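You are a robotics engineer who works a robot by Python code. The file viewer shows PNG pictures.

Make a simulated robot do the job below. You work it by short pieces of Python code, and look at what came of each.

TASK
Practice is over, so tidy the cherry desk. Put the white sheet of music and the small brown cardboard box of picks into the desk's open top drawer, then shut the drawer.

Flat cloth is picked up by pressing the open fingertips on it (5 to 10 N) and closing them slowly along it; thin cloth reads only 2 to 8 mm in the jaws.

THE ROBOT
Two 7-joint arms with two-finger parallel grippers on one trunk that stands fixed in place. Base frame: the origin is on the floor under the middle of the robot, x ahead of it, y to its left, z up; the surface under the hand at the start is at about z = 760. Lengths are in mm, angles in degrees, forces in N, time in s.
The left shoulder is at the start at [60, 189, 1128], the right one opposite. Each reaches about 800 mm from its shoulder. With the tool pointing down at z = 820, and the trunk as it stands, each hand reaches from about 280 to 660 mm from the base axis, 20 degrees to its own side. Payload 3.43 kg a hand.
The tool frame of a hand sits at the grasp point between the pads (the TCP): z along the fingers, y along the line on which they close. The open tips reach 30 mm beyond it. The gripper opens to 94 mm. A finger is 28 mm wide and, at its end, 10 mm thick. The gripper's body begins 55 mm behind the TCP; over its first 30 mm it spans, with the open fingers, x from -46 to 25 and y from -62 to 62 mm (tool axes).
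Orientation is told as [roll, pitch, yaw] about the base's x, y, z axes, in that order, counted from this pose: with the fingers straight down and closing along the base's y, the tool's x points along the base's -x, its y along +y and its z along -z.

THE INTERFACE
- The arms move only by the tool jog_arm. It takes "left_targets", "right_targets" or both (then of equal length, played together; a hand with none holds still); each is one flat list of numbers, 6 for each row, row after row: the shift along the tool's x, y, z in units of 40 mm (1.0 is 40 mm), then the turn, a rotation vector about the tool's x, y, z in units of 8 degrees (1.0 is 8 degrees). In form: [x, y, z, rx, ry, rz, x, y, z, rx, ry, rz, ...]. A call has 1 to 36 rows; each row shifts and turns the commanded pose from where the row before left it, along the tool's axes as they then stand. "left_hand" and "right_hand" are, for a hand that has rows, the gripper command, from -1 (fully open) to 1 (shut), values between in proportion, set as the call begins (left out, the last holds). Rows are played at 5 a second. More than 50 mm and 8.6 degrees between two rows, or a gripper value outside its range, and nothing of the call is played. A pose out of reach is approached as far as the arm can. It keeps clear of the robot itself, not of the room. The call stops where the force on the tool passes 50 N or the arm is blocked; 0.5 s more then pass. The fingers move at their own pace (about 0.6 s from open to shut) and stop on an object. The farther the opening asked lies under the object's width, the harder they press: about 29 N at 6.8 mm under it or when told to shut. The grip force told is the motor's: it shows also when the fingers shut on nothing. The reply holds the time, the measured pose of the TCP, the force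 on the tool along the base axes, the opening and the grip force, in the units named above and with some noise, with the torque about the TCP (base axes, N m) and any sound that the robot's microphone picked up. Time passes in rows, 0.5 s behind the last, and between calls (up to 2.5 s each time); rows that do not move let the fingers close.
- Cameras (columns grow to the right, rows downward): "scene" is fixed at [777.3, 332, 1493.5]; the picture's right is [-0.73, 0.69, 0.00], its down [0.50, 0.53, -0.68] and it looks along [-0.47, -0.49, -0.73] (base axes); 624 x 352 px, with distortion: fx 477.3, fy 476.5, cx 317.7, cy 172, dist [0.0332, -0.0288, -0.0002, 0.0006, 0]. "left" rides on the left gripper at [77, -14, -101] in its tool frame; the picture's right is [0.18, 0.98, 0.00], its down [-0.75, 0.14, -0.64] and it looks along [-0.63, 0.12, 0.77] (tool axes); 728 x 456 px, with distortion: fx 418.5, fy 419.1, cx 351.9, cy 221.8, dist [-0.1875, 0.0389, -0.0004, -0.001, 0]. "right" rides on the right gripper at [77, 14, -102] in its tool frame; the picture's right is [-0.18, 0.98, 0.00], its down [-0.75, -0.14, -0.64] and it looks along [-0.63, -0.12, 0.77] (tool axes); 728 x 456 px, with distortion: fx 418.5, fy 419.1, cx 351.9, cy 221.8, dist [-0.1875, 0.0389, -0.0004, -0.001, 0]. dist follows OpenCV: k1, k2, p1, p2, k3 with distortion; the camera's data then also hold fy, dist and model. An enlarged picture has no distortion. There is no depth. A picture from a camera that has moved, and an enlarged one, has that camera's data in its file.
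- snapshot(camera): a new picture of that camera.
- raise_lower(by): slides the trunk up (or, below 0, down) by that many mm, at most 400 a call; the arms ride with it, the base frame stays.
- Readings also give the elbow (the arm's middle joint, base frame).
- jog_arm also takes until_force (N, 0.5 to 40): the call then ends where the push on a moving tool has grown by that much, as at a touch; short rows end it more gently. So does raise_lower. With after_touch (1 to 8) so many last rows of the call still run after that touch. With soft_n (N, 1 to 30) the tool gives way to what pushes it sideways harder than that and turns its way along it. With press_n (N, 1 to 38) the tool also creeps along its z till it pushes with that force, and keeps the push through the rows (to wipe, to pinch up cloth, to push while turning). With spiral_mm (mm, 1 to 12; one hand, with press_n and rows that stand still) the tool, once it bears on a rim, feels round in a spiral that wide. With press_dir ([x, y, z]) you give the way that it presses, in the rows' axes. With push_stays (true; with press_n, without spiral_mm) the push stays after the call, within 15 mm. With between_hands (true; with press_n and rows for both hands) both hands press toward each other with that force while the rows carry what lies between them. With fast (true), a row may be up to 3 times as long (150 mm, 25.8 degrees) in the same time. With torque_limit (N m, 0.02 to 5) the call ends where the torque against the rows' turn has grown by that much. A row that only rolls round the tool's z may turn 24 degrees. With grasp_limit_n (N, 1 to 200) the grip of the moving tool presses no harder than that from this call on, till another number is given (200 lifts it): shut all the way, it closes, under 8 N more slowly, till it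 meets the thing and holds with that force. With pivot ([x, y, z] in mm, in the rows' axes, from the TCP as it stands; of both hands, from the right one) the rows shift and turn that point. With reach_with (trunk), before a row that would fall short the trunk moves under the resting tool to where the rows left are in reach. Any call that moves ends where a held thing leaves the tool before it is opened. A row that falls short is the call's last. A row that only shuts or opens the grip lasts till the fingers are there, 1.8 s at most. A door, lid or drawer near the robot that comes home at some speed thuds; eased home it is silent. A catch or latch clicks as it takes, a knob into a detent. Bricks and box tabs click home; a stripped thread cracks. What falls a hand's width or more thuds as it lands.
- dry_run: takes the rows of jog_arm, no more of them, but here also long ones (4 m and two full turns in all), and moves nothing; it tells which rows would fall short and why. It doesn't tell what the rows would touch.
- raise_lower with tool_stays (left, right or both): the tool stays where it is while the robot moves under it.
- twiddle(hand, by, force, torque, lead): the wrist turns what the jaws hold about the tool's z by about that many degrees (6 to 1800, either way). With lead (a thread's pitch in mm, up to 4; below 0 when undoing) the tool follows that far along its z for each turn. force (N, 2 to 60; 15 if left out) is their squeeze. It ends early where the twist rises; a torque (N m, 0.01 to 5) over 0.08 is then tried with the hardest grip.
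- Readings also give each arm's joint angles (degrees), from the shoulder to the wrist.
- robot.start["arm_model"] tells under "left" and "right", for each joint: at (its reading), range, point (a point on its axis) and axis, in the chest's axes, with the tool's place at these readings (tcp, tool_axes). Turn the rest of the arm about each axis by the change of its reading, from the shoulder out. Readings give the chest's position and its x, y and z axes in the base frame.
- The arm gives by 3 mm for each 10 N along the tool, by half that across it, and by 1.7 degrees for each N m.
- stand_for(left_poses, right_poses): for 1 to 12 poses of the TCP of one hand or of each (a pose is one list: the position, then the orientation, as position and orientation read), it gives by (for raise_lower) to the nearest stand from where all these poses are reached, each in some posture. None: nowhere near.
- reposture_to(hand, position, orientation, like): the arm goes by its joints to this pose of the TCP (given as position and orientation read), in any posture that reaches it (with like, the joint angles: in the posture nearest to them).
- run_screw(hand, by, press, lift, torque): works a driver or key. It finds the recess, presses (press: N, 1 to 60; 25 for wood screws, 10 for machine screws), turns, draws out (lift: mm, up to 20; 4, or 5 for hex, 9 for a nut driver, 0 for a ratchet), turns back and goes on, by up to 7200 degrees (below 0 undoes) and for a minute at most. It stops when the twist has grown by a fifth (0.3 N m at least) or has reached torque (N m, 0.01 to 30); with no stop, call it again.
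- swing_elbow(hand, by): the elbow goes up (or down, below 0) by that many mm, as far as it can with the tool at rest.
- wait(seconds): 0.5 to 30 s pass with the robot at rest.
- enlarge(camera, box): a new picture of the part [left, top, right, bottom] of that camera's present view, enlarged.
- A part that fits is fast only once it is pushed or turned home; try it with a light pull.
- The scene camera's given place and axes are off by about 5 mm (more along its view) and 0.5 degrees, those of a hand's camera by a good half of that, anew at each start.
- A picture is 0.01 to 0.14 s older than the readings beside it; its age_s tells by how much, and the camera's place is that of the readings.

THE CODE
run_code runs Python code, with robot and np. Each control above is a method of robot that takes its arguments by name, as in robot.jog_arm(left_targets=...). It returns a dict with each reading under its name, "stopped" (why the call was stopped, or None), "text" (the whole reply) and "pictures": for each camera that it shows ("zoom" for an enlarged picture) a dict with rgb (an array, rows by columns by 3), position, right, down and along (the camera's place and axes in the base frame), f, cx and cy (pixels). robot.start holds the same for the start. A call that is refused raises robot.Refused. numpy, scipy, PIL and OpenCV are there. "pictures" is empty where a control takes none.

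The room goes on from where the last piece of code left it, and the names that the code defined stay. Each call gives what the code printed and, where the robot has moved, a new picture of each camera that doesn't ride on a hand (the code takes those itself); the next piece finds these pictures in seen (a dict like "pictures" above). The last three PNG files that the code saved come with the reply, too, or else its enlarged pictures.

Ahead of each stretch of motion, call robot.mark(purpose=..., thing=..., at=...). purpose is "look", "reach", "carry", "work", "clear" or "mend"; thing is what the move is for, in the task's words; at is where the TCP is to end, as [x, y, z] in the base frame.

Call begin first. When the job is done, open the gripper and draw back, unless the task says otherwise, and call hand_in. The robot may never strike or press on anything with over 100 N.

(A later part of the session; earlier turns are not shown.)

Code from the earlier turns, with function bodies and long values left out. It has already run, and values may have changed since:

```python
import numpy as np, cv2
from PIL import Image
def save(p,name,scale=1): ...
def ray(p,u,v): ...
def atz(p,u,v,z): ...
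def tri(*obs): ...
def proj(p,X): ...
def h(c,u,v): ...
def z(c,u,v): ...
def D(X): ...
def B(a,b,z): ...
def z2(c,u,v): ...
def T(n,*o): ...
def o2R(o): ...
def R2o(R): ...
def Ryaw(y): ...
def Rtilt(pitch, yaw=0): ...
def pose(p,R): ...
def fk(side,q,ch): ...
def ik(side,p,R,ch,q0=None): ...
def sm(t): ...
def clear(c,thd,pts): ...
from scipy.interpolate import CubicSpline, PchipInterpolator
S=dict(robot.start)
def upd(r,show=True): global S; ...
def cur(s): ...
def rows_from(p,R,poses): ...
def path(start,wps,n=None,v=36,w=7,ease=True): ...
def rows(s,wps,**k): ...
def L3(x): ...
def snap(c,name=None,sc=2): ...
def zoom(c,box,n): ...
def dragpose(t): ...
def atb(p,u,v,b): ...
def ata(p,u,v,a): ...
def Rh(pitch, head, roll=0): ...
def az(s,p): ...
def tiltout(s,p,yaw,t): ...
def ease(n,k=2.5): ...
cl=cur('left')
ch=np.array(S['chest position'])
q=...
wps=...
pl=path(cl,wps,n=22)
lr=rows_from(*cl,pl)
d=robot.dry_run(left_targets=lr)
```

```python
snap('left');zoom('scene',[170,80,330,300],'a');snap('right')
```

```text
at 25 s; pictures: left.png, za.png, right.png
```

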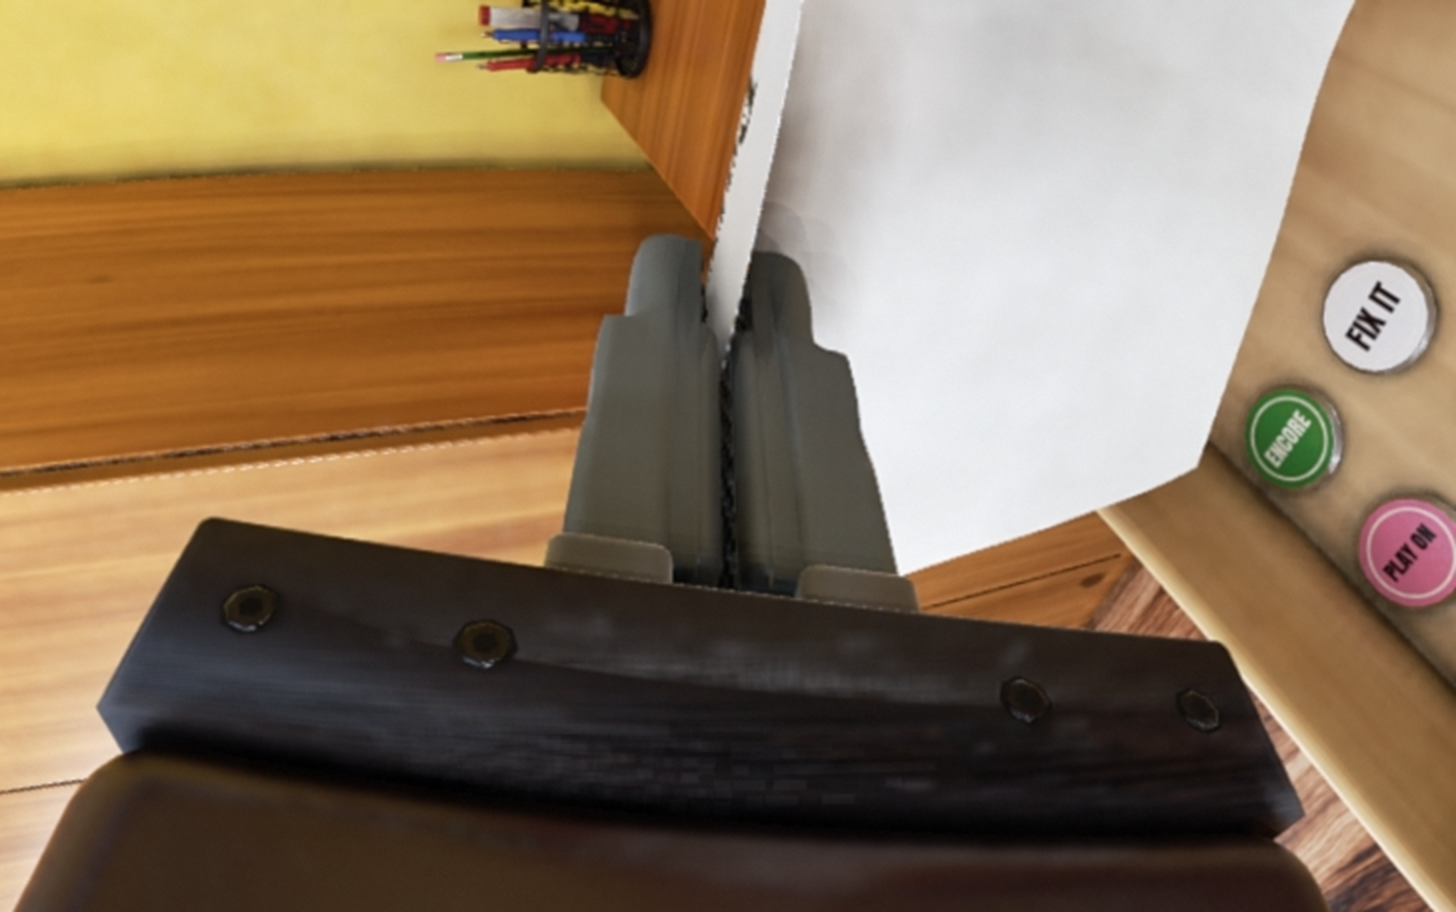

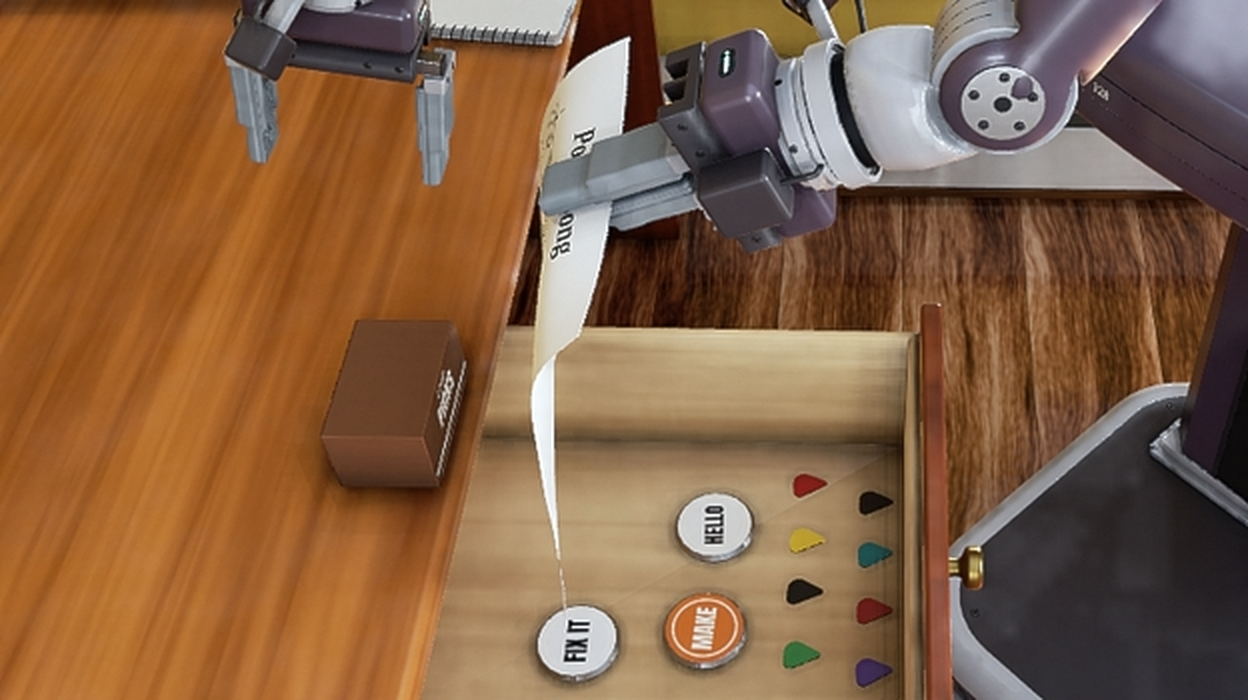

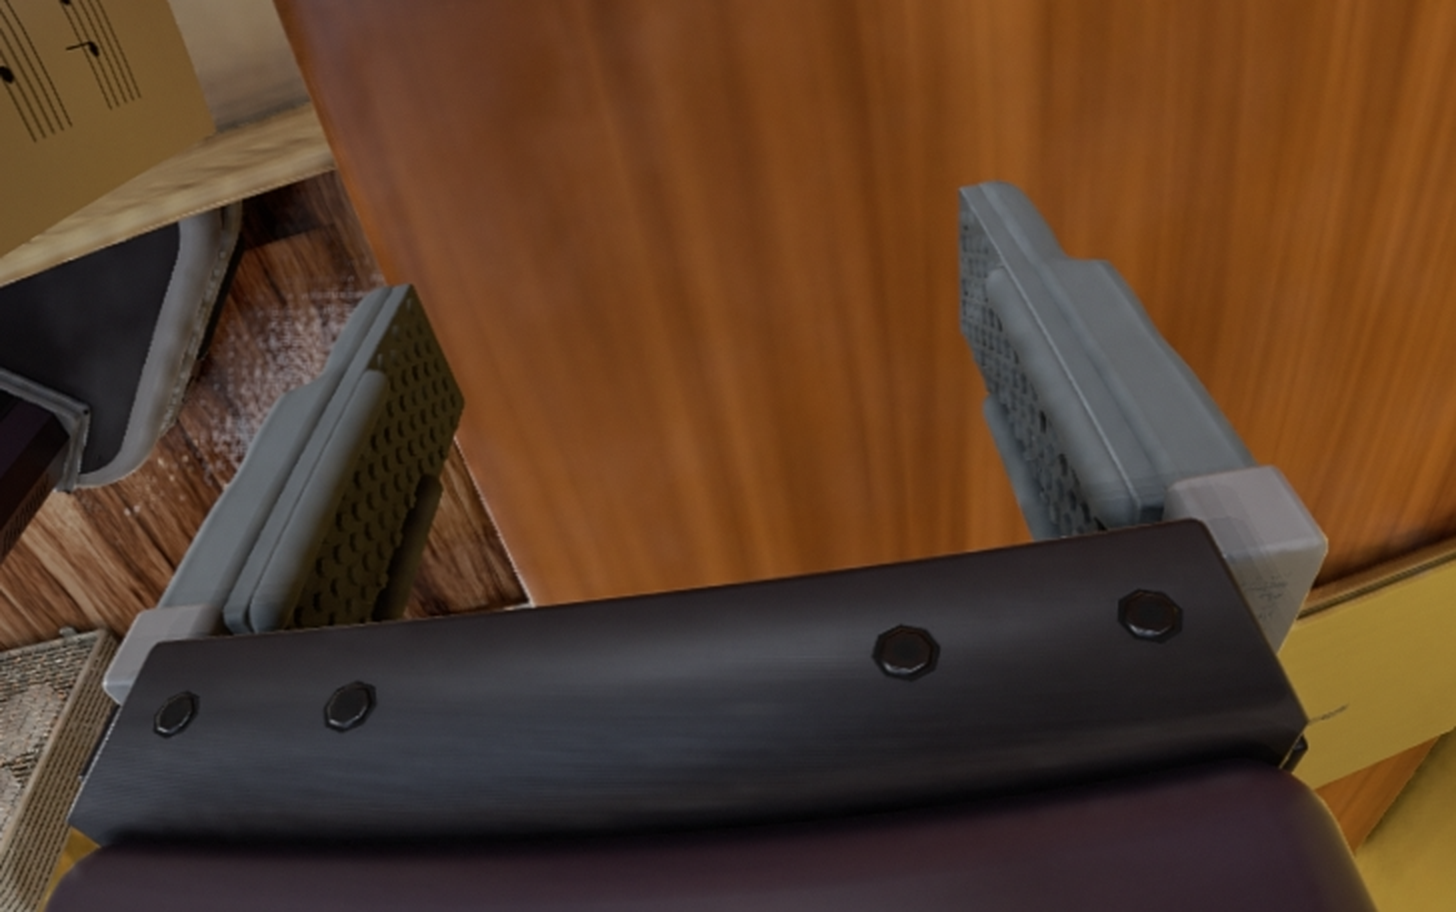

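```python
T('corner',h('left',1199,466),z2('a',566,610))
for zz in [730,737,745]: print('far corner',D(atz(*h('right',215,133),zz)))
print('far side',[D(ata(*h('right',*q),131)) for q in [(215,133),(110,185),(0,255)]])
print([D(ata(*z2('a',*q),345)) for q in [(583,337),(553,357),(535,378),(531,405),(540,480),(555,550),(566,610)]])
print([D(ata(*z2('a',*q),131)) for q in [(629,37),(590,53),(565,72),(550,100)]])
print('left cam near side',[D(ata(*h('left',*q),345)) for q in [(1199,466),(1050,524),(903,573)]])
print('badges',[D(atz(*h('left',*q),604)) for q in [(1378,316),(1290,438),(1411,552),(1322,316),(1245,438)]])
```

```text
corner [ 574.3 -110.4  728.2] [ 328.9 -483.6  728.2] [0.8, 0.8]
far corner [ 123.5 -516.8  730. ]
far corner [ 124.3 -520.   737. ]
far corner [ 125.3 -523.6  745. ]
far side [array([ 131. , -545.5,  792.7]), array([ 131. , -528.7,  815.9]), array([ 131. , -521.9,  850. ])]
[array([ 345. , -440.1,  986.8]), array([ 345. , -455.4,  972.7]), array([ 345. , -465.8,  957.5]), array([ 345. , -470.6,  937.6]), array([ 345., -475.,  878.]), array([ 345. , -476.1,  815.6]), array([ 345. , -478.2,  755.6])]
[array([ 131. , -446.1,  987.4]), array([ 131. , -468.6,  976.1]), array([ 131. , -484. ,  962.6]), array([ 131. , -495.2,  942.3])]
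left cam near side [array([ 345. , -494.7,  698.6]), array([ 345. , -483.9,  806.3]), array([ 345. , -478.5,  878. ])]
badges [array([ 270.3, -499.8,  604. ]), array([ 347.3, -500.4,  604. ]), array([ 347.2, -418. ,  604. ]), array([ 287. , -523.3,  604. ]), array([ 364.7, -520.5,  604. ])]
at 25 s; pictures: none, as the robot has not moved
```

```python
def simlay(traj,c=55,mu=0.4,badges=True,drag=4.0,hold=0.6):
    # traj: rows of (b,z,pitch) for the TCP at 0.2 s; units mm
    n=20;hh=248/n;g=9810.;Bk=g*c**3;dt=2e-4;ks=(2500.)**2/4*1.5
    def root(x):
        d=np.array([-np.cos(np.radians(x[2])),-np.sin(np.radians(x[2]))]);t=np.array(x[:2])+30*d
        return np.array([t-hh*d,t])
    tr=np.array(traj,float);X=np.zeros((n+2,2));X[:2]=root(tr[0])
    for i in range(2,n+2):
        a=np.radians(90-(90-tr[0,2])*np.exp(-(i-1.5)*hh/26));X[i]=X[i-1]+hh*np.array([-np.cos(a),-np.sin(a)])
    V=np.zeros_like(X);out=[];T_=(len(tr)-1)*.2+hold;ts=np.arange(len(tr))*.2
    for k in range(int(T_/dt)):
        t=k*dt
        if k%10==0: X[:2]=root([np.interp(t,ts,tr[:,j]) for j in range(3)])
        E=X[1:]-X[:-1];L=np.sqrt((E*E).sum(1));Tn=E/L[:,None]
        F=np.zeros_like(X);f=(ks*(L-hh))[:,None]*Tn;F[:-1]+=f;F[1:]-=f
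        C=(X[2:]-2*X[1:-1]+X[:-2])*(Bk/hh**4);F[2:]-=C;F[1:-1]+=2*C;F[:-2]-=C
        F[:,1]-=g;V+=dt*(F-drag*V);V[:2]=0
        fl=np.full(n+2,597.)
        if badges:
            ins=((X[:,0]>-529)&(X[:,0]<-471))|((X[:,0]>-449)&(X[:,0]<-391));fl[ins&(X[:,1]>603)]=605
        Xn=X+dt*V;pen=fl-Xn[:,1];m=pen>0
        if m.any():
            dv=pen[m]/dt;V[m,1]+=dv;V[m,0]-=np.clip(V[m,0],-mu*dv,mu*dv)
        Xn=X+dt*V
        if badges:
            m=(((Xn[:,0]>-529)&(Xn[:,0]<-471))|((Xn[:,0]>-449)&(Xn[:,0]<-391)))&(Xn[:,1]<603);V[m,0]=0
        m=((Xn[:,0]<-549)&(Xn[:,1]>730)&(Xn[:,1]<760)&(X[:,0]>=-549))|(Xn[:,0]<-690);V[m,0]=0
        X[2:]+=dt*V[2:]
        if k%2000==0: out.append(X.copy())
    out.append(X.copy());return out
def drawsim(runs,name):
    W=520;img=np.full((480,W*len(runs),3),255,np.uint8)
    for j,(lab,o) in enumerate(runs):
        q=lambda b,z:(int(j*W+b+740),int(1040-z))
        cv2.polylines(img,[np.array([q(-690,715),q(-690,597),q(-287,597),q(-287,730)])],False,(0,0,0),1)
        cv2.rectangle(img,q(-740,760),q(-549,733),(150,80,0),-1)
        for b in(-529,-449): cv2.rectangle(img,q(b,605),q(b+58,597),(200,0,200),-1)
        for i,X in enumerate(o):
            u=i/(len(o)-1);cv2.polylines(img,[np.array([q(*x) for x in X])],False,(int(255*u),60,int(255*(1-u))),1,cv2.LINE_AA)
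        cv2.putText(img,lab+' tip %.0f'%o[-1][-1,0],(j*W+5,15),0,.5,(0,0,0))
    Image.fromarray(img).save(name)
def trj(w,n):
    w=np.array(w,float);s=np.r_[0,np.cumsum(np.linalg.norm(np.diff(w[:,:2],axis=0),axis=1))]
    return np.r_[w[:1],PchipInterpolator(s,w)(ease(n)*s[-1])]
w=[(-446.5,983,23),(-462,945,23),(-490,880,23),(-490,850,23),(-455,835,27),(-410,805,35),(-395,750,46),(-405,665,60)]
tr=trj(w,26)
import time;t0=time.time()
drawsim([('mu%.1f'%m,simlay(tr,mu=m)) for m in(0.2,0.4,0.8)],'sim.png');print(time.time()-t0)
```

```text
15.810638427734375
at 25 s; pictures: sim.png
```

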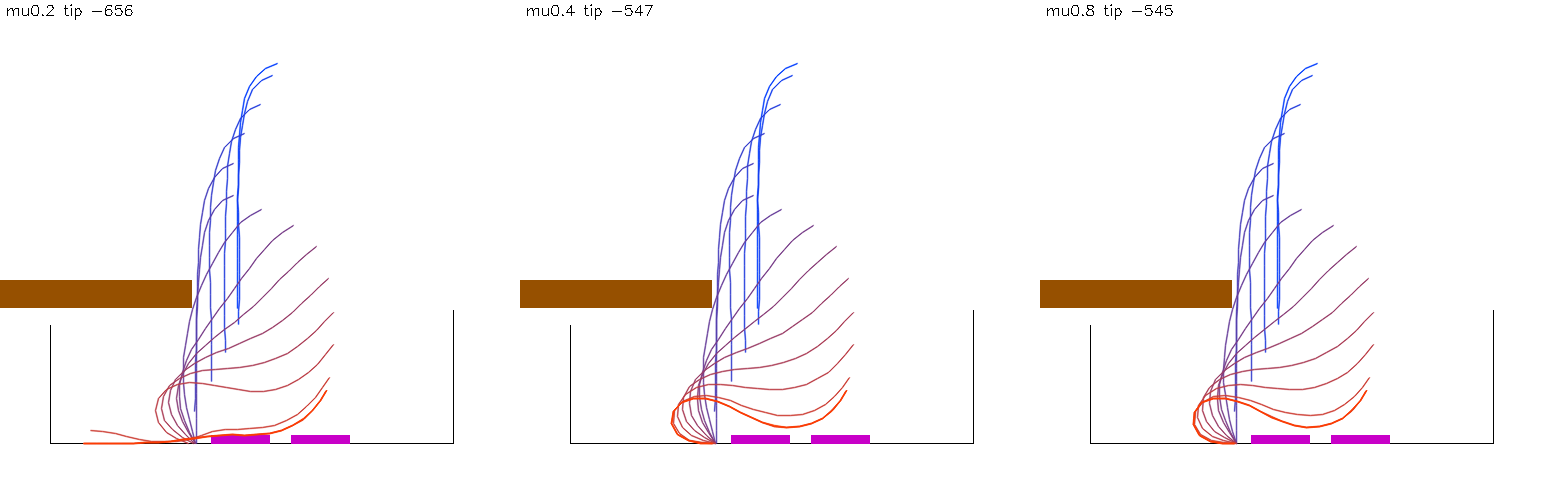

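```python
w=[(-446.5,983,23),(-468,945,27),(-497,890,36),(-502,860,42),(-470,853,45),(-430,843,48),(-390,822,52),(-365,790,56),(-368,735,60),(-405,665,60)]
tr=trj(w,30)
runs=[]
for m,dz in[(0.3,0),(0.8,0),(0.5,-10),(0.5,10)]:
    t2=tr.copy();t2[:,1]+=dz;runs.append(('mu%.1f dz%d'%(m,dz),simlay(t2,mu=m)))
drawsim(runs,'sim.png')
```

```text
at 25 s; pictures: none, as the robot has not moved
```

View /workdir/runs/start0/sim.png

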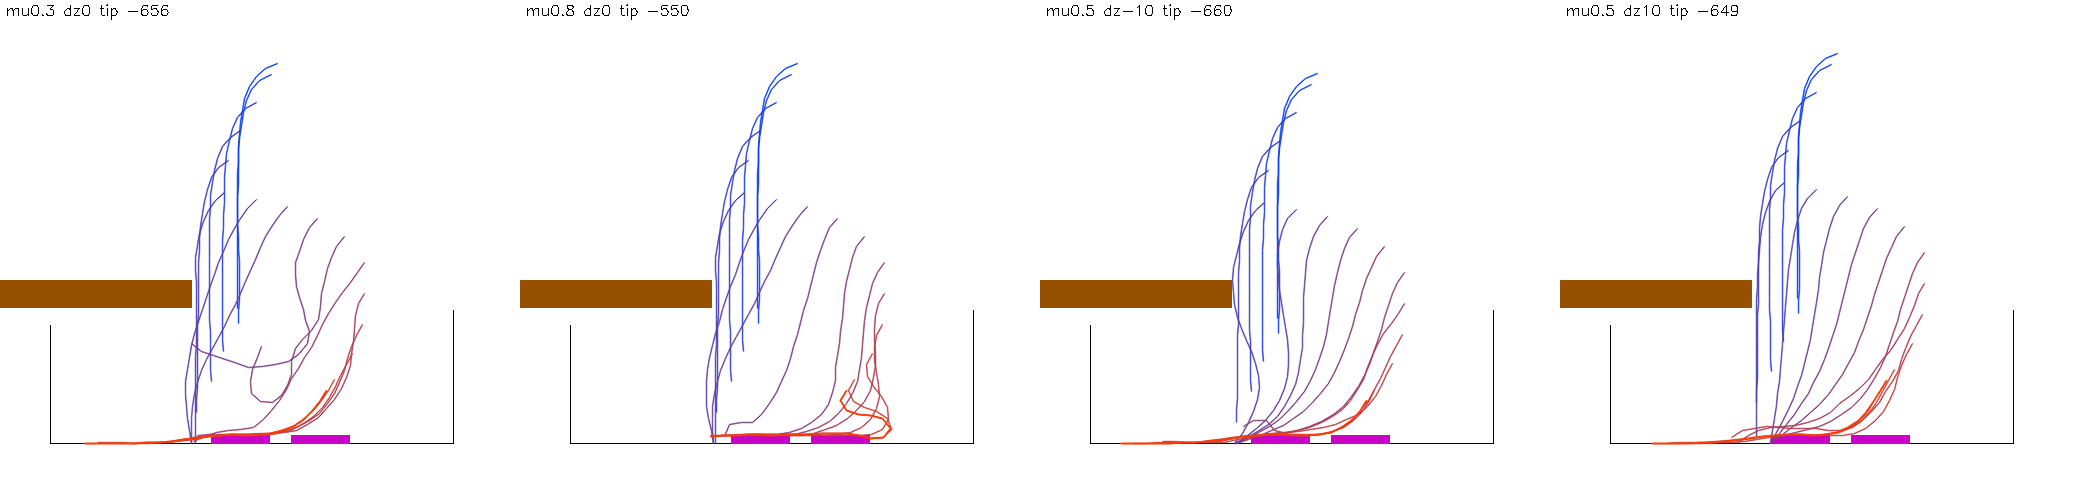

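```python
cl=cur('left')
def LP(a,b,z_,pt,hd=1): return (B(a,b,z_),Rtilt(pt,hd))
w1=[LP(243,-468,945,26,2),LP(248,-498,892,33,3),LP(248,-502,864,38,3),LP(248,-470,855,41,3),LP(248,-430,843,44,3),LP(248,-400,826,47,3)]
w2=[LP(248,-375,795,51,3),LP(248,-378,735,56,3),LP(248,-408,668,59,3)]
p1=path(cl,w1,n=19);p2=path(p1[-1],w2,n=13)
print(robot.dry_run(left_targets=rows_from(*cl,p1+p2))['text'])
ch=np.array(S['chest position']);q=S['left_joint angles']
for p,R in (p1+p2)[::2]+p2[-1:]:
    q,e=ik('left',p,R,ch,q);pts=fk('left',q,ch)[2]
    print(D(p),R2o(R).round(),q.round(),'wrist',pts[5].round(),'elbow',pts[3].round())
```

```text
every row is in reach
[ 239.  -448.   980.8] [-67.   0.  46.] [-35.  12.  36.  97. -16. -33. 100.] wrist [ 351.  -16. 1060.] elbow [ 201.   90. 1262.]
[ 241.3 -459.   961. ] [-66.   0.  46.] [-36.  16.  36.  94. -14. -32.  99.] wrist [ 360.  -26. 1046.] elbow [ 213.   80. 1250.]
[ 244.1 -473.9  935.5] [-63.  -0.  47.] [-36.  21.  35.  90. -12. -29.  98.] wrist [ 374.  -39. 1029.] elbow [ 228.   67. 1233.]
[ 247.1 -490.5  910.4] [-60.  -0.  48.] [-36.  27.  34.  85. -12. -25.  98.] wrist [ 390.  -54. 1014.] elbow [ 242.   55. 1215.]
[ 248.  -499.8  882.4] [-55.   0.  48.] [-37.  32.  32.  80. -13. -20.  99.] wrist [403. -66. 999.] elbow [ 254.   45. 1198.]
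[ 248.  -497.   860.5] [-51.  -0.  48.] [-37.  35.  30.  79. -15. -16. 101.] wrist [408. -70. 990.] elbow [ 260.   40. 1190.]
[ 248.  -463.9  853.3] [-49.  -0.  48.] [-36.  30.  33.  85. -15. -18. 100.] wrist [389. -51. 989.] elbow [ 252.   50. 1202.]
[ 248.  -435.6  845.1] [-46.   0.  48.] [-36.  27.  35.  90. -15. -19.  99.] wrist [373. -34. 986.] elbow [ 246.   57. 1210.]
[ 248.  -409.9  832.6] [-44.   0.  48.] [-35.  25.  37.  94. -14. -20.  98.] wrist [359. -20. 980.] elbow [ 243.   62. 1213.]
[ 248. -400.  826.] [-43.   0.  48.] [-35.  24.  38.  95. -14. -21.  98.] wrist [354. -15. 976.] elbow [ 243.   63. 1212.]
[ 248.  -388.3  816.5] [-42.   0.  48.] [-34.  24.  39.  96. -14. -21.  97.] wrist [349.  -9. 970.] elbow [ 243.   64. 1211.]
[ 248. -375.  790.] [-38.   0.  48.] [-34.  27.  40.  95. -14. -21.  97.] wrist [346.  -5. 951.] elbow [ 251.   60. 1198.]
[ 248.  -376.4  756.7] [-36.   0.  48.] [-34.  33.  40.  91. -13. -20.  96.] wrist [353. -12. 924.] elbow [ 263.   50. 1174.]
[ 248.  -379.8  724.1] [-33.   0.  48.] [-35.  39.  40.  87. -13. -19.  96.] wrist [360. -18. 895.] elbow [ 275.   41. 1148.]
[ 248.  -391.9  693.6] [-32.   0.  48.] [-35.  46.  38.  81. -13. -16.  97.] wrist [372. -30. 868.] elbow [ 285.   31. 1119.]
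[ 248.  -406.   670.9] [-31.   0.  48.] [-36.  52.  36.  75. -14. -14.  98.] wrist [384. -42. 846.] elbow [ 292.   24. 1095.]
[ 248. -408.  668.] [-31.   0.  48.] [-36.  53.  35.  75. -14. -14.  98.] wrist [385. -43. 844.] elbow [ 293.   23. 1092.]
at 25 s; pictures: scene
```

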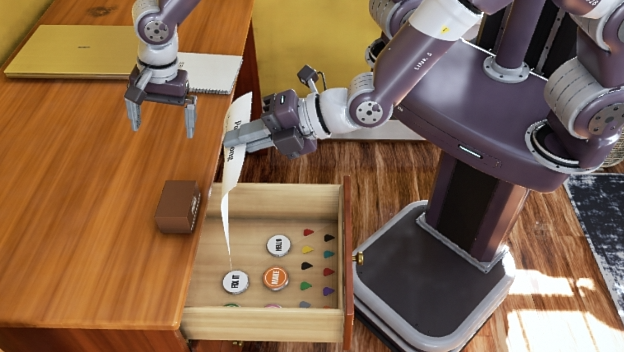

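```python
robot.mark(purpose='carry',thing='white sheet of music',at=L3(p2[-1][0]))
upd(robot.jog_arm(left_targets=rows_from(*cl,p1)))
snap('left');zoom('scene',[170,140,370,340],'a')
```

```text
t 29.1 stopped None chest [1.7, -0.2, 1024.9]
  left D [ 249.1 -398.6  828. ] o [-42.7, -0.1, 48.2] F [ 0.4 -0.8  1.1] T [-0.02, 0.0, 0.0] w 6.3 g 27.8 q [-34.5, 23.4, 38.4, 95.4, -14.1, -20.4, 97.7]
  right D [  85.6 -638.9  886.3] o [9.2, 3.5, -134.8] F [-0.2  0.1  0.5] T [0.0, 0.01, 0.03] w 93.9 g 0.0 q [24.3, 31.1, 19.4, 78.8, 0.0, 40.7, 110.7]
  > left joints allow a turn about the tool's z of: [360.0, -70.0]
at 29 s; pictures: scene, left.png, za.png
```

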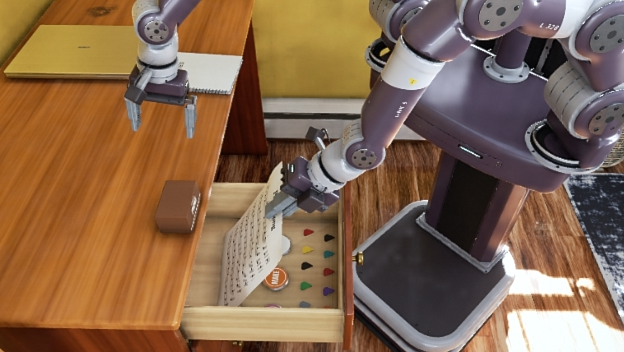

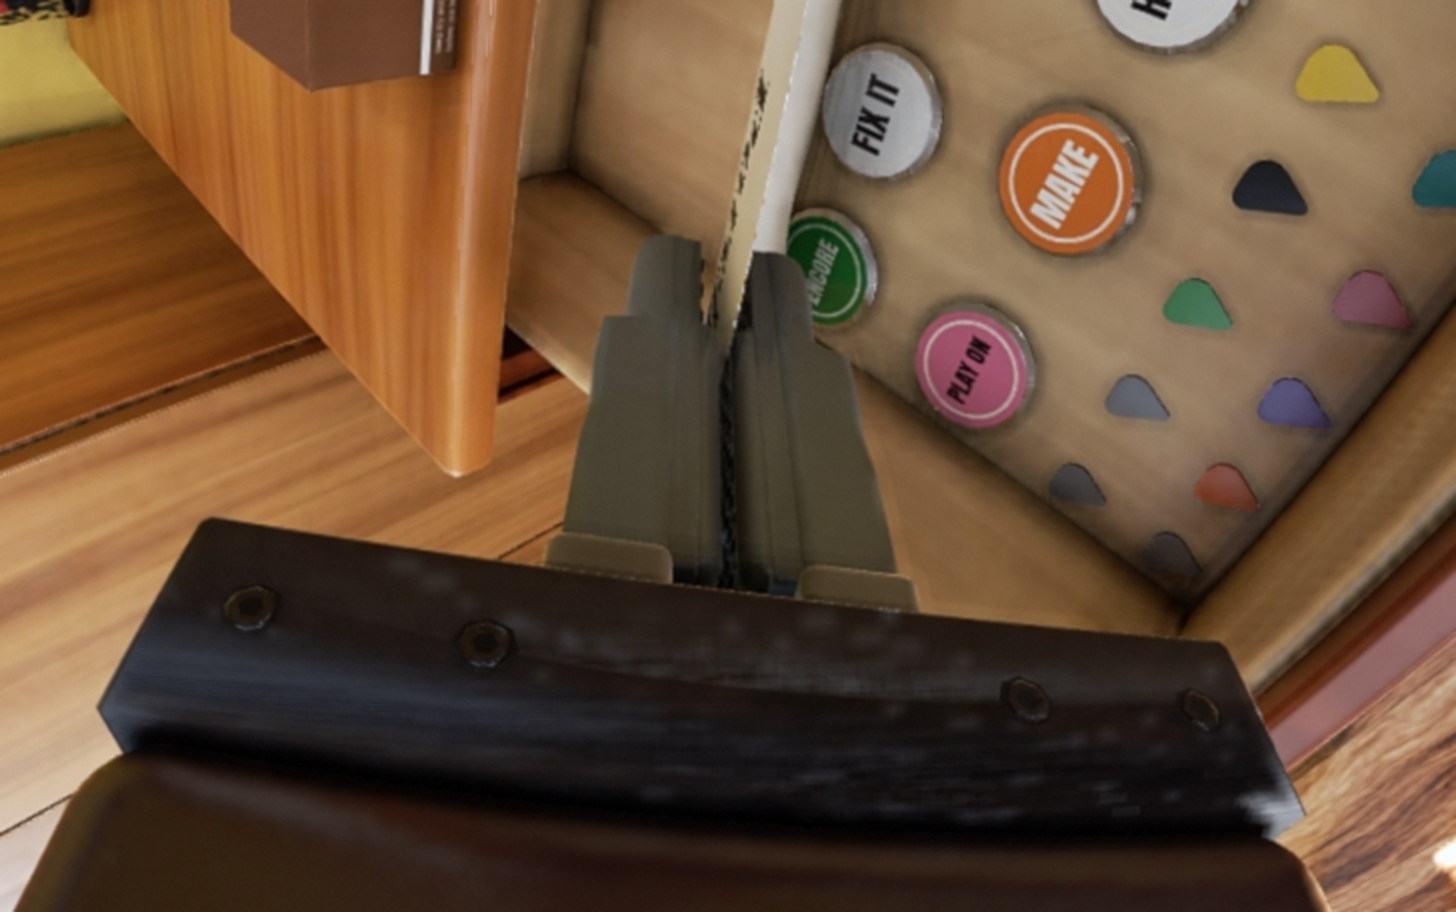

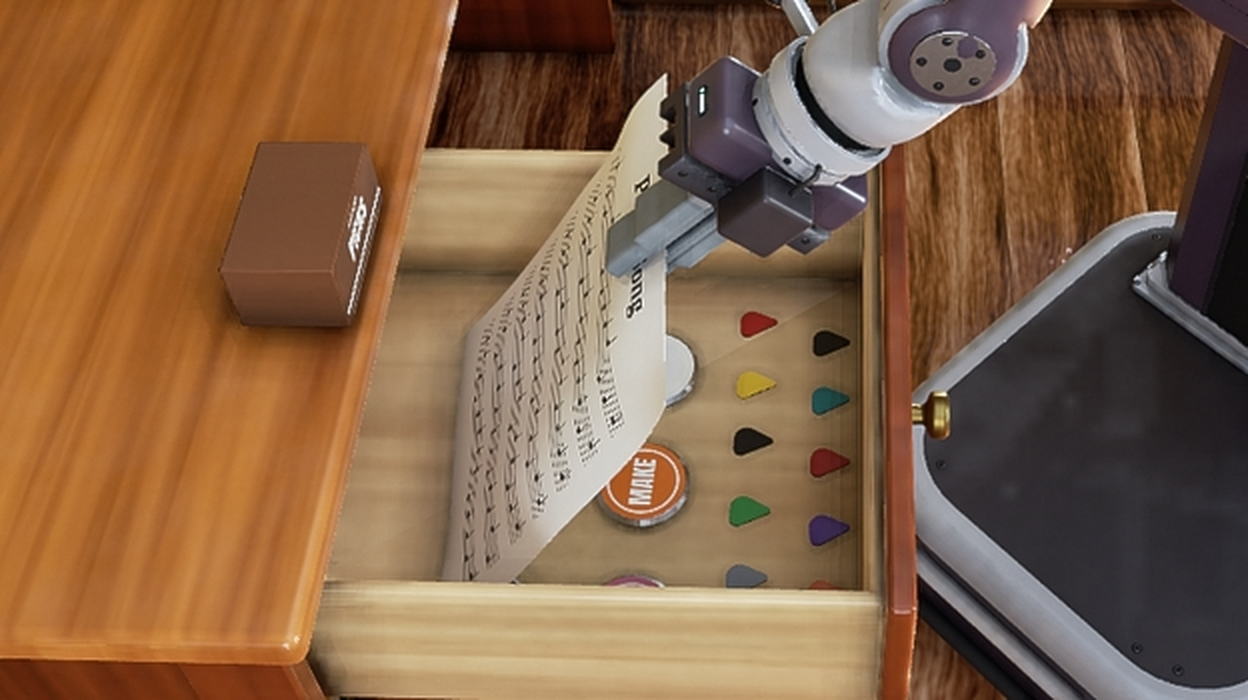

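```python
print('lower edge',[D(atz(*z2('a',*q),600)) for q in [(467,335),(455,460),(442,578)]])
print('lower edge L',[D(atz(*h('left',*q),600)) for q in [(840,0),(810,130),(785,240)]])
for nm,a_,pts in [('near',357,[(666,410),(640,445),(600,490),(550,544),(512,580)]),('far',141,[(666,74),(640,100),(618,140),(590,182),(560,224),(520,276),(490,310),(468,333)])]:
    Q=np.array([D(ata(*z2('a',*q),a_)) for q in pts]);print(nm,Q[:,1:].tolist(),np.degrees(np.arctan2(-np.diff(Q[:,2]),-np.diff(Q[:,1]))).round())
zoom('scene',[210,150,300,320],'b');snap('right')
```

```text
lower edge [array([ 159.3, -542.3,  600. ]), array([ 251.8, -534.7,  600. ]), array([ 329.8, -529.2,  600. ])]
lower edge L [array([ 236.6, -536.9,  600. ]), array([ 293., -532.,  600.]), array([ 346.7, -526.9,  600. ])]
near [[-384.7, 825.8], [-399.0, 794.5], [-421.9, 751.3], [-453.0, 694.6], [-478.1, 653.3]] [65. 62. 61. 59.]
far [[-402.0, 828.2], [-417.9, 806.7], [-432.9, 772.4], [-452.5, 734.3], [-474.5, 693.9], [-505.6, 640.2], [-529.8, 602.7], [-548.0, 576.2]] [54. 66. 63. 61. 60. 57. 56.]
at 29 s; pictures: zb.png, right.png
```

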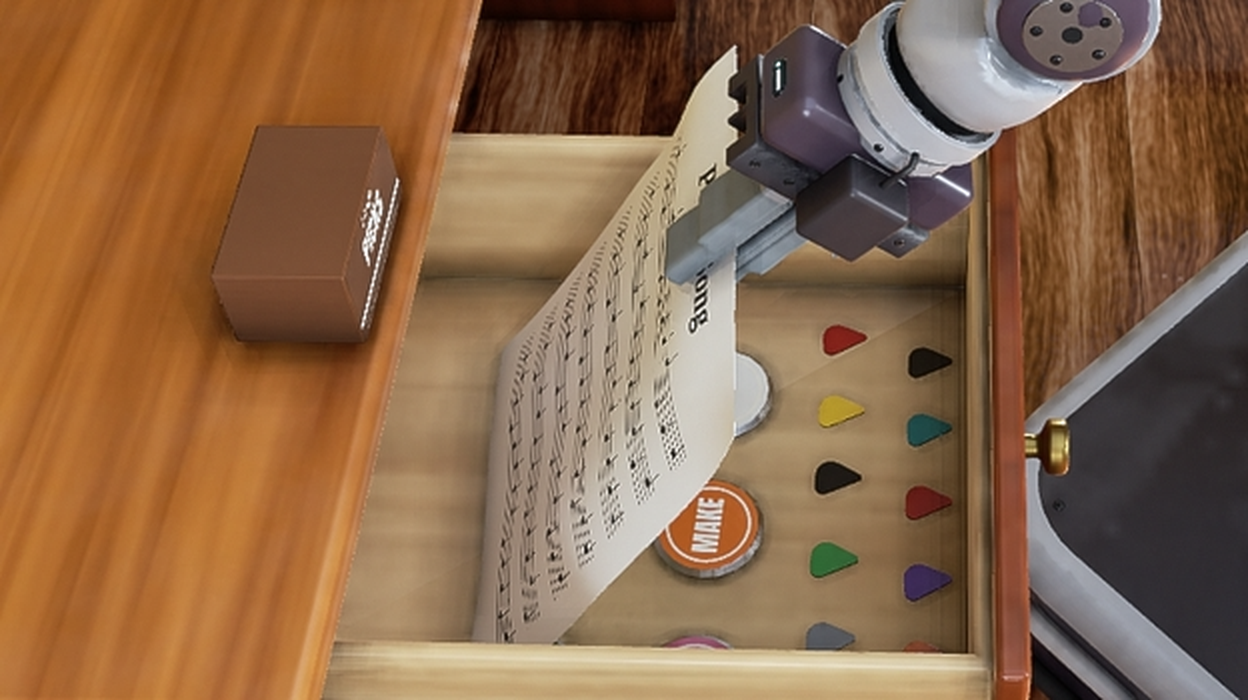

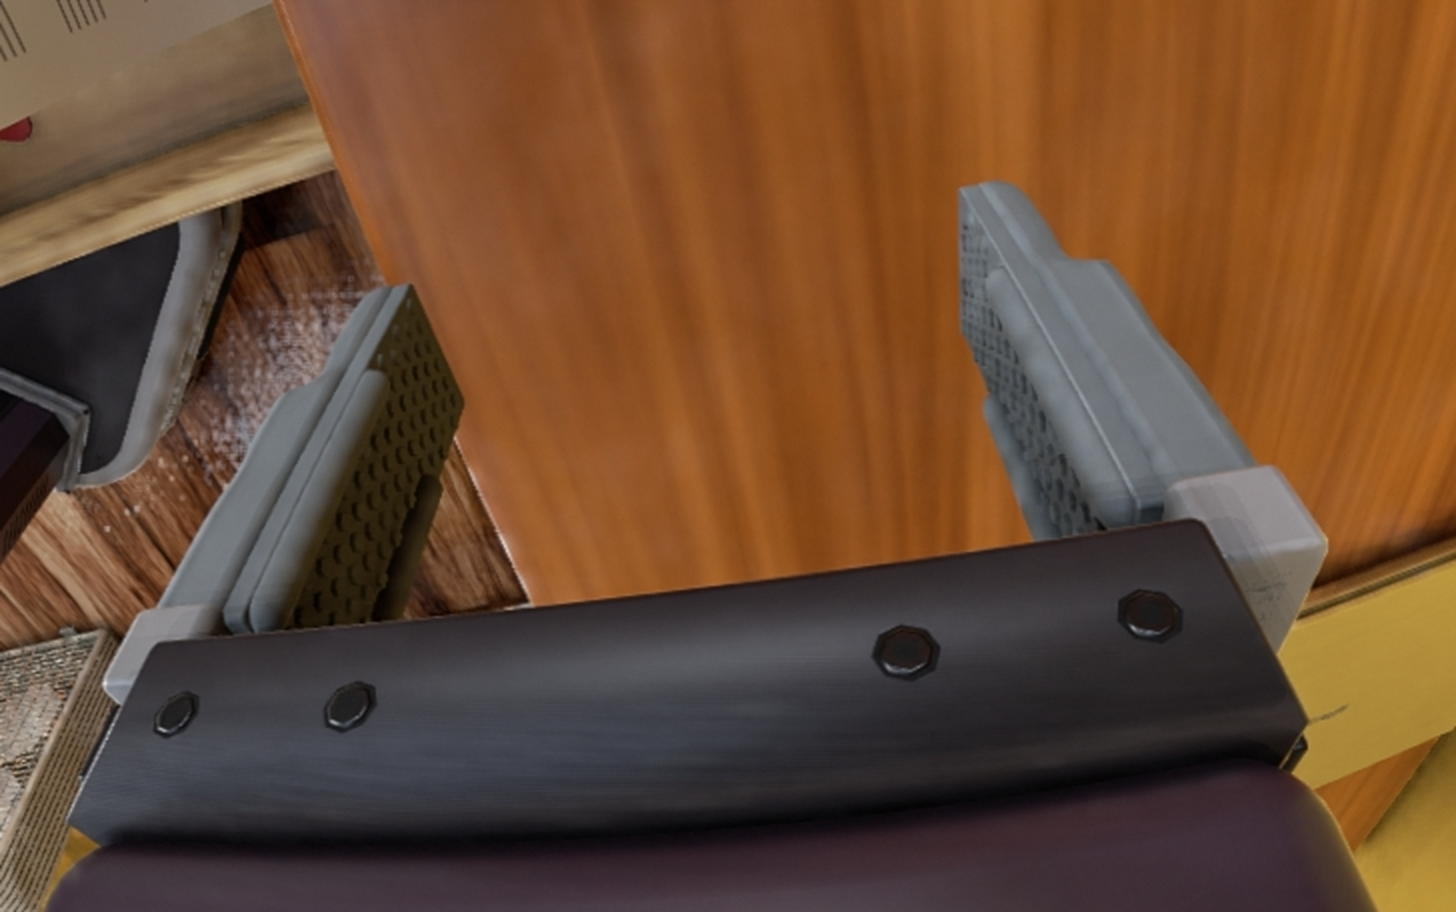

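```python
zoom('scene',[205,220,265,312],'b');zoom('left',[340,0,480,150],'l1');zoom('right',[0,0,200,120],'r1')
```

```text
at 29 s; pictures: zb.png, zl1.png, zr1.png
```

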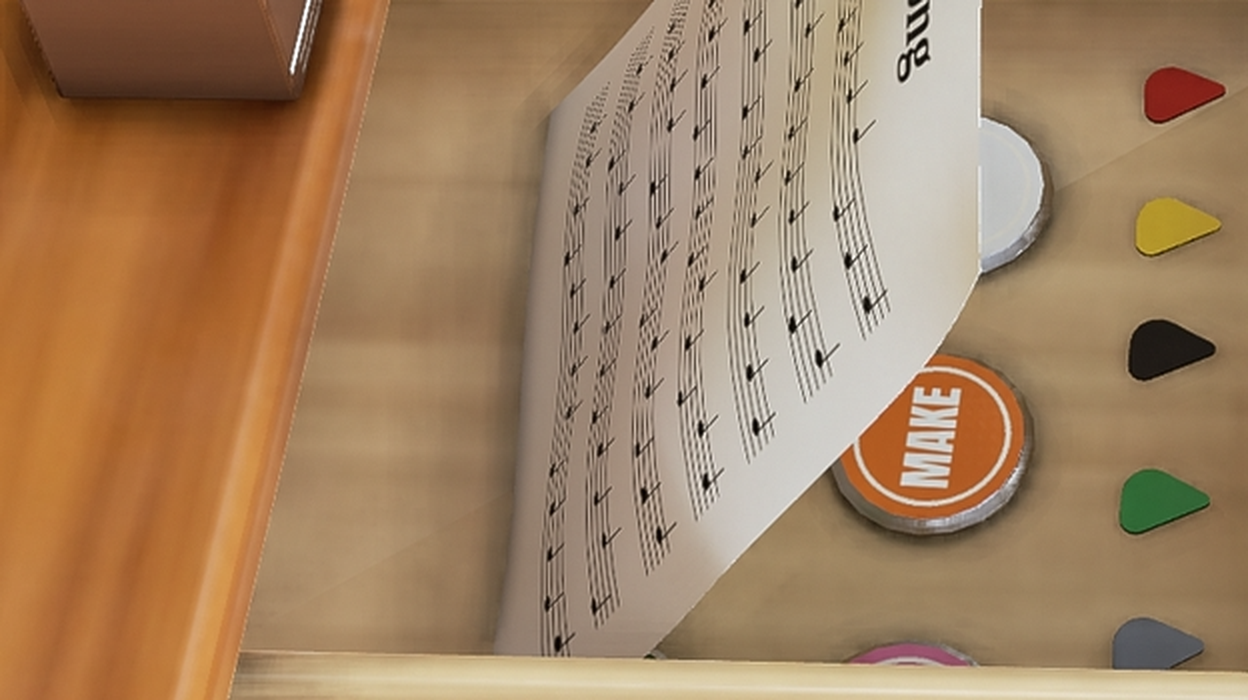

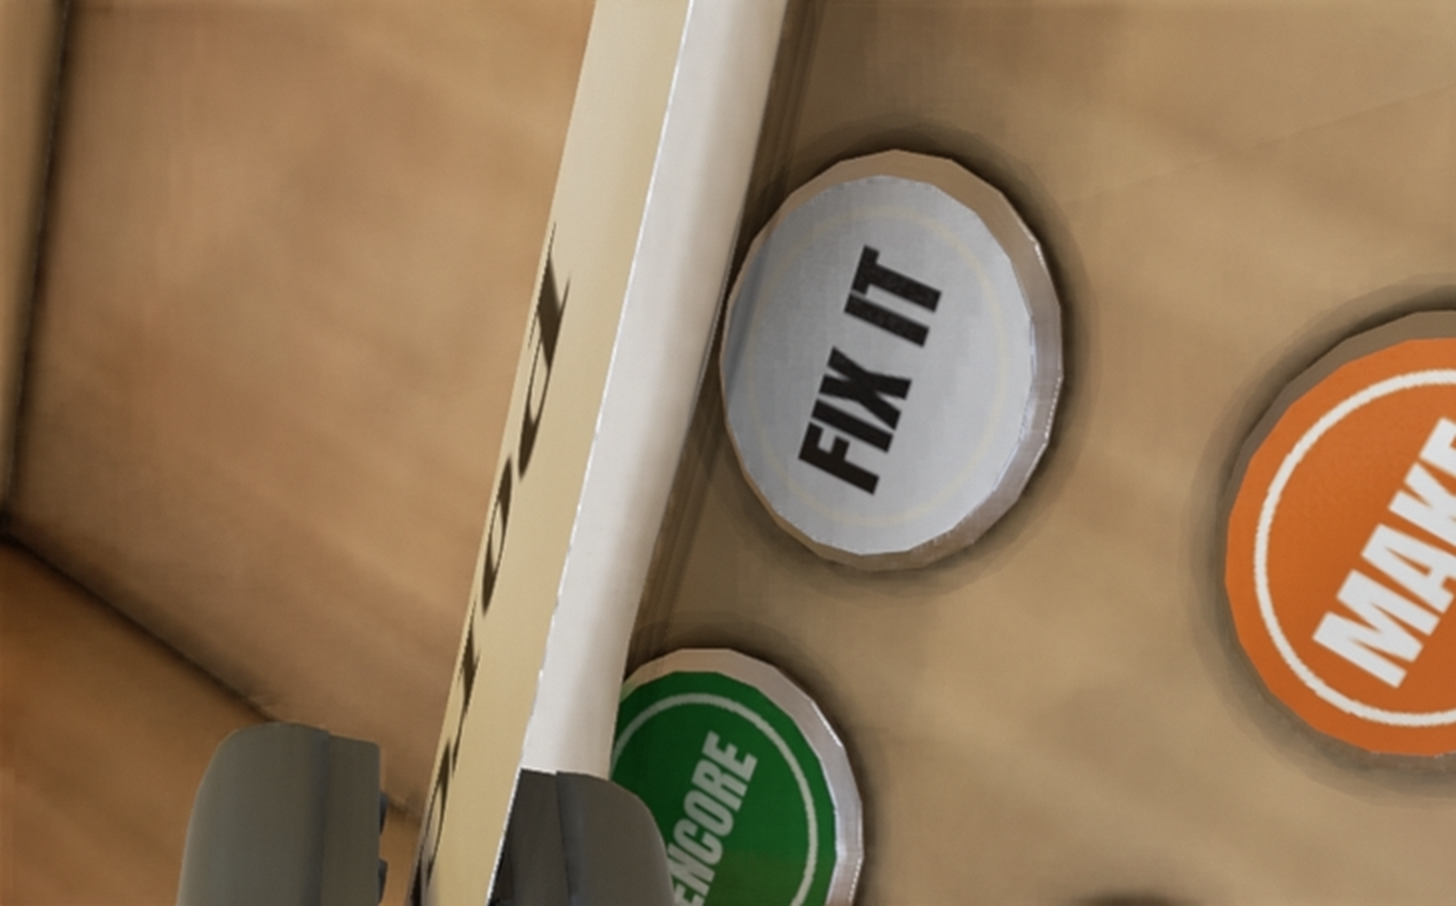

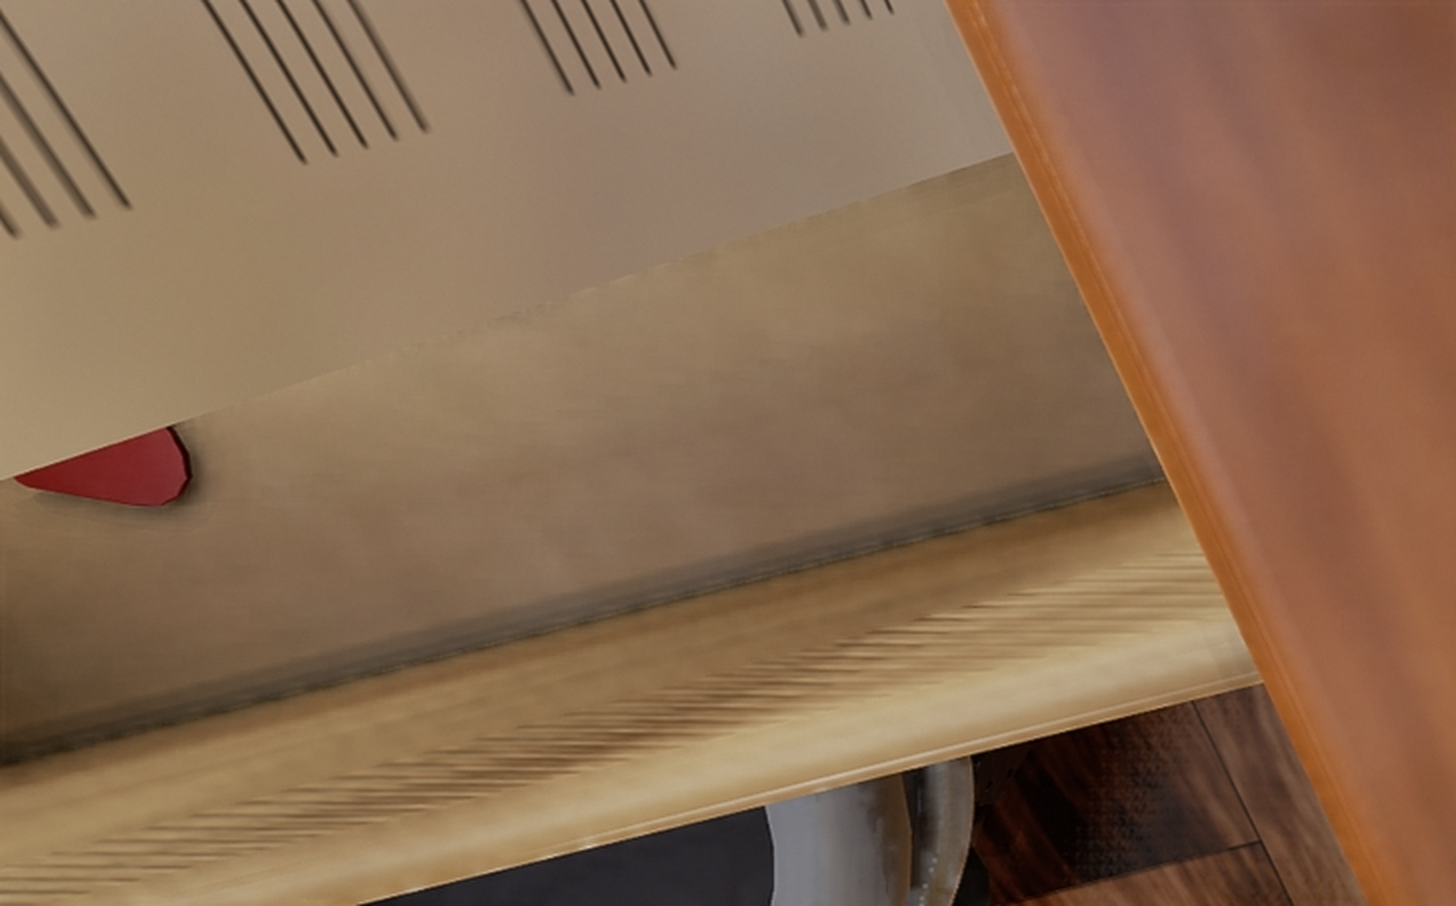

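```python
cl=cur('left')
w2=[LP(246,-375,797,49,1.5),LP(243,-378,738,53,0),LP(242,-408,672,57,0)]
p2=path(cl,w2,n=15)
d=robot.dry_run(left_targets=rows_from(*cl,p2));print(d['text'])
# clearance of the hand's body to the drawer front
for p,R in p2[::2]:
    print(D(p),[ (R.T@(B(245,b,z_)-p))[1:].round() for b,z_ in [(-287,715),(-278,731)]])
if 'every row' in d['text']:
    robot.mark(purpose='carry',thing='white sheet of music',at=L3(p2[-1][0]))
    upd(robot.jog_arm(left_targets=rows_from(*cl,p2)))
    snap('left');zoom('scene',[170,140,370,340],'a')
```

```text
every row is in reach
[ 248.9 -396.2  826. ] [array([156.,   8.]), array([151., -10.])]
[ 247.1 -379.8  809.8] [array([132.,   9.]), array([128.,  -9.])]
[ 245.2 -375.2  785.7] [array([113.,  -3.]), array([109., -21.])]
[ 243.7 -376.5  757.8] [array([ 97., -22.]), array([ 94., -40.])]
[ 242.8 -379.   730.8] [array([ 83., -42.]), array([ 81., -60.])]
[ 242.3 -387.7  705.4] [array([ 77., -66.]), array([ 75., -84.])]
[ 242.  -401.4  681.5] [array([ 77., -91.]), array([  76., -109.])]
[ 242. -408.  672.] [array([  78., -102.]), array([  77., -120.])]
t 32.6 stopped None chest [1.9, -0.4, 1024.9]
  left D [ 244.1 -407.7  672.8] o [-32.9, -0.2, 44.8] F [-0.6 -0.3 -0.3] T [-0.04, -0.04, -0.01] w 6.3 g 28.0 q [-35.2, 51.2, 36.6, 76.1, -18.1, -17.5, 98.7]
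  right D [  85.5 -638.8  886.3] o [9.2, 3.5, -134.8] F [ 0.7 -0.4 -1. ] T [-0.01, -0.01, -0.01] w 93.9 g 0.1 q [24.3, 31.0, 19.5, 78.9, 0.0, 40.7, 110.7]
  > left joints allow a turn about the tool's z of: [360.0, -70.0]
at 33 s; pictures: scene, left.png, za.png
```

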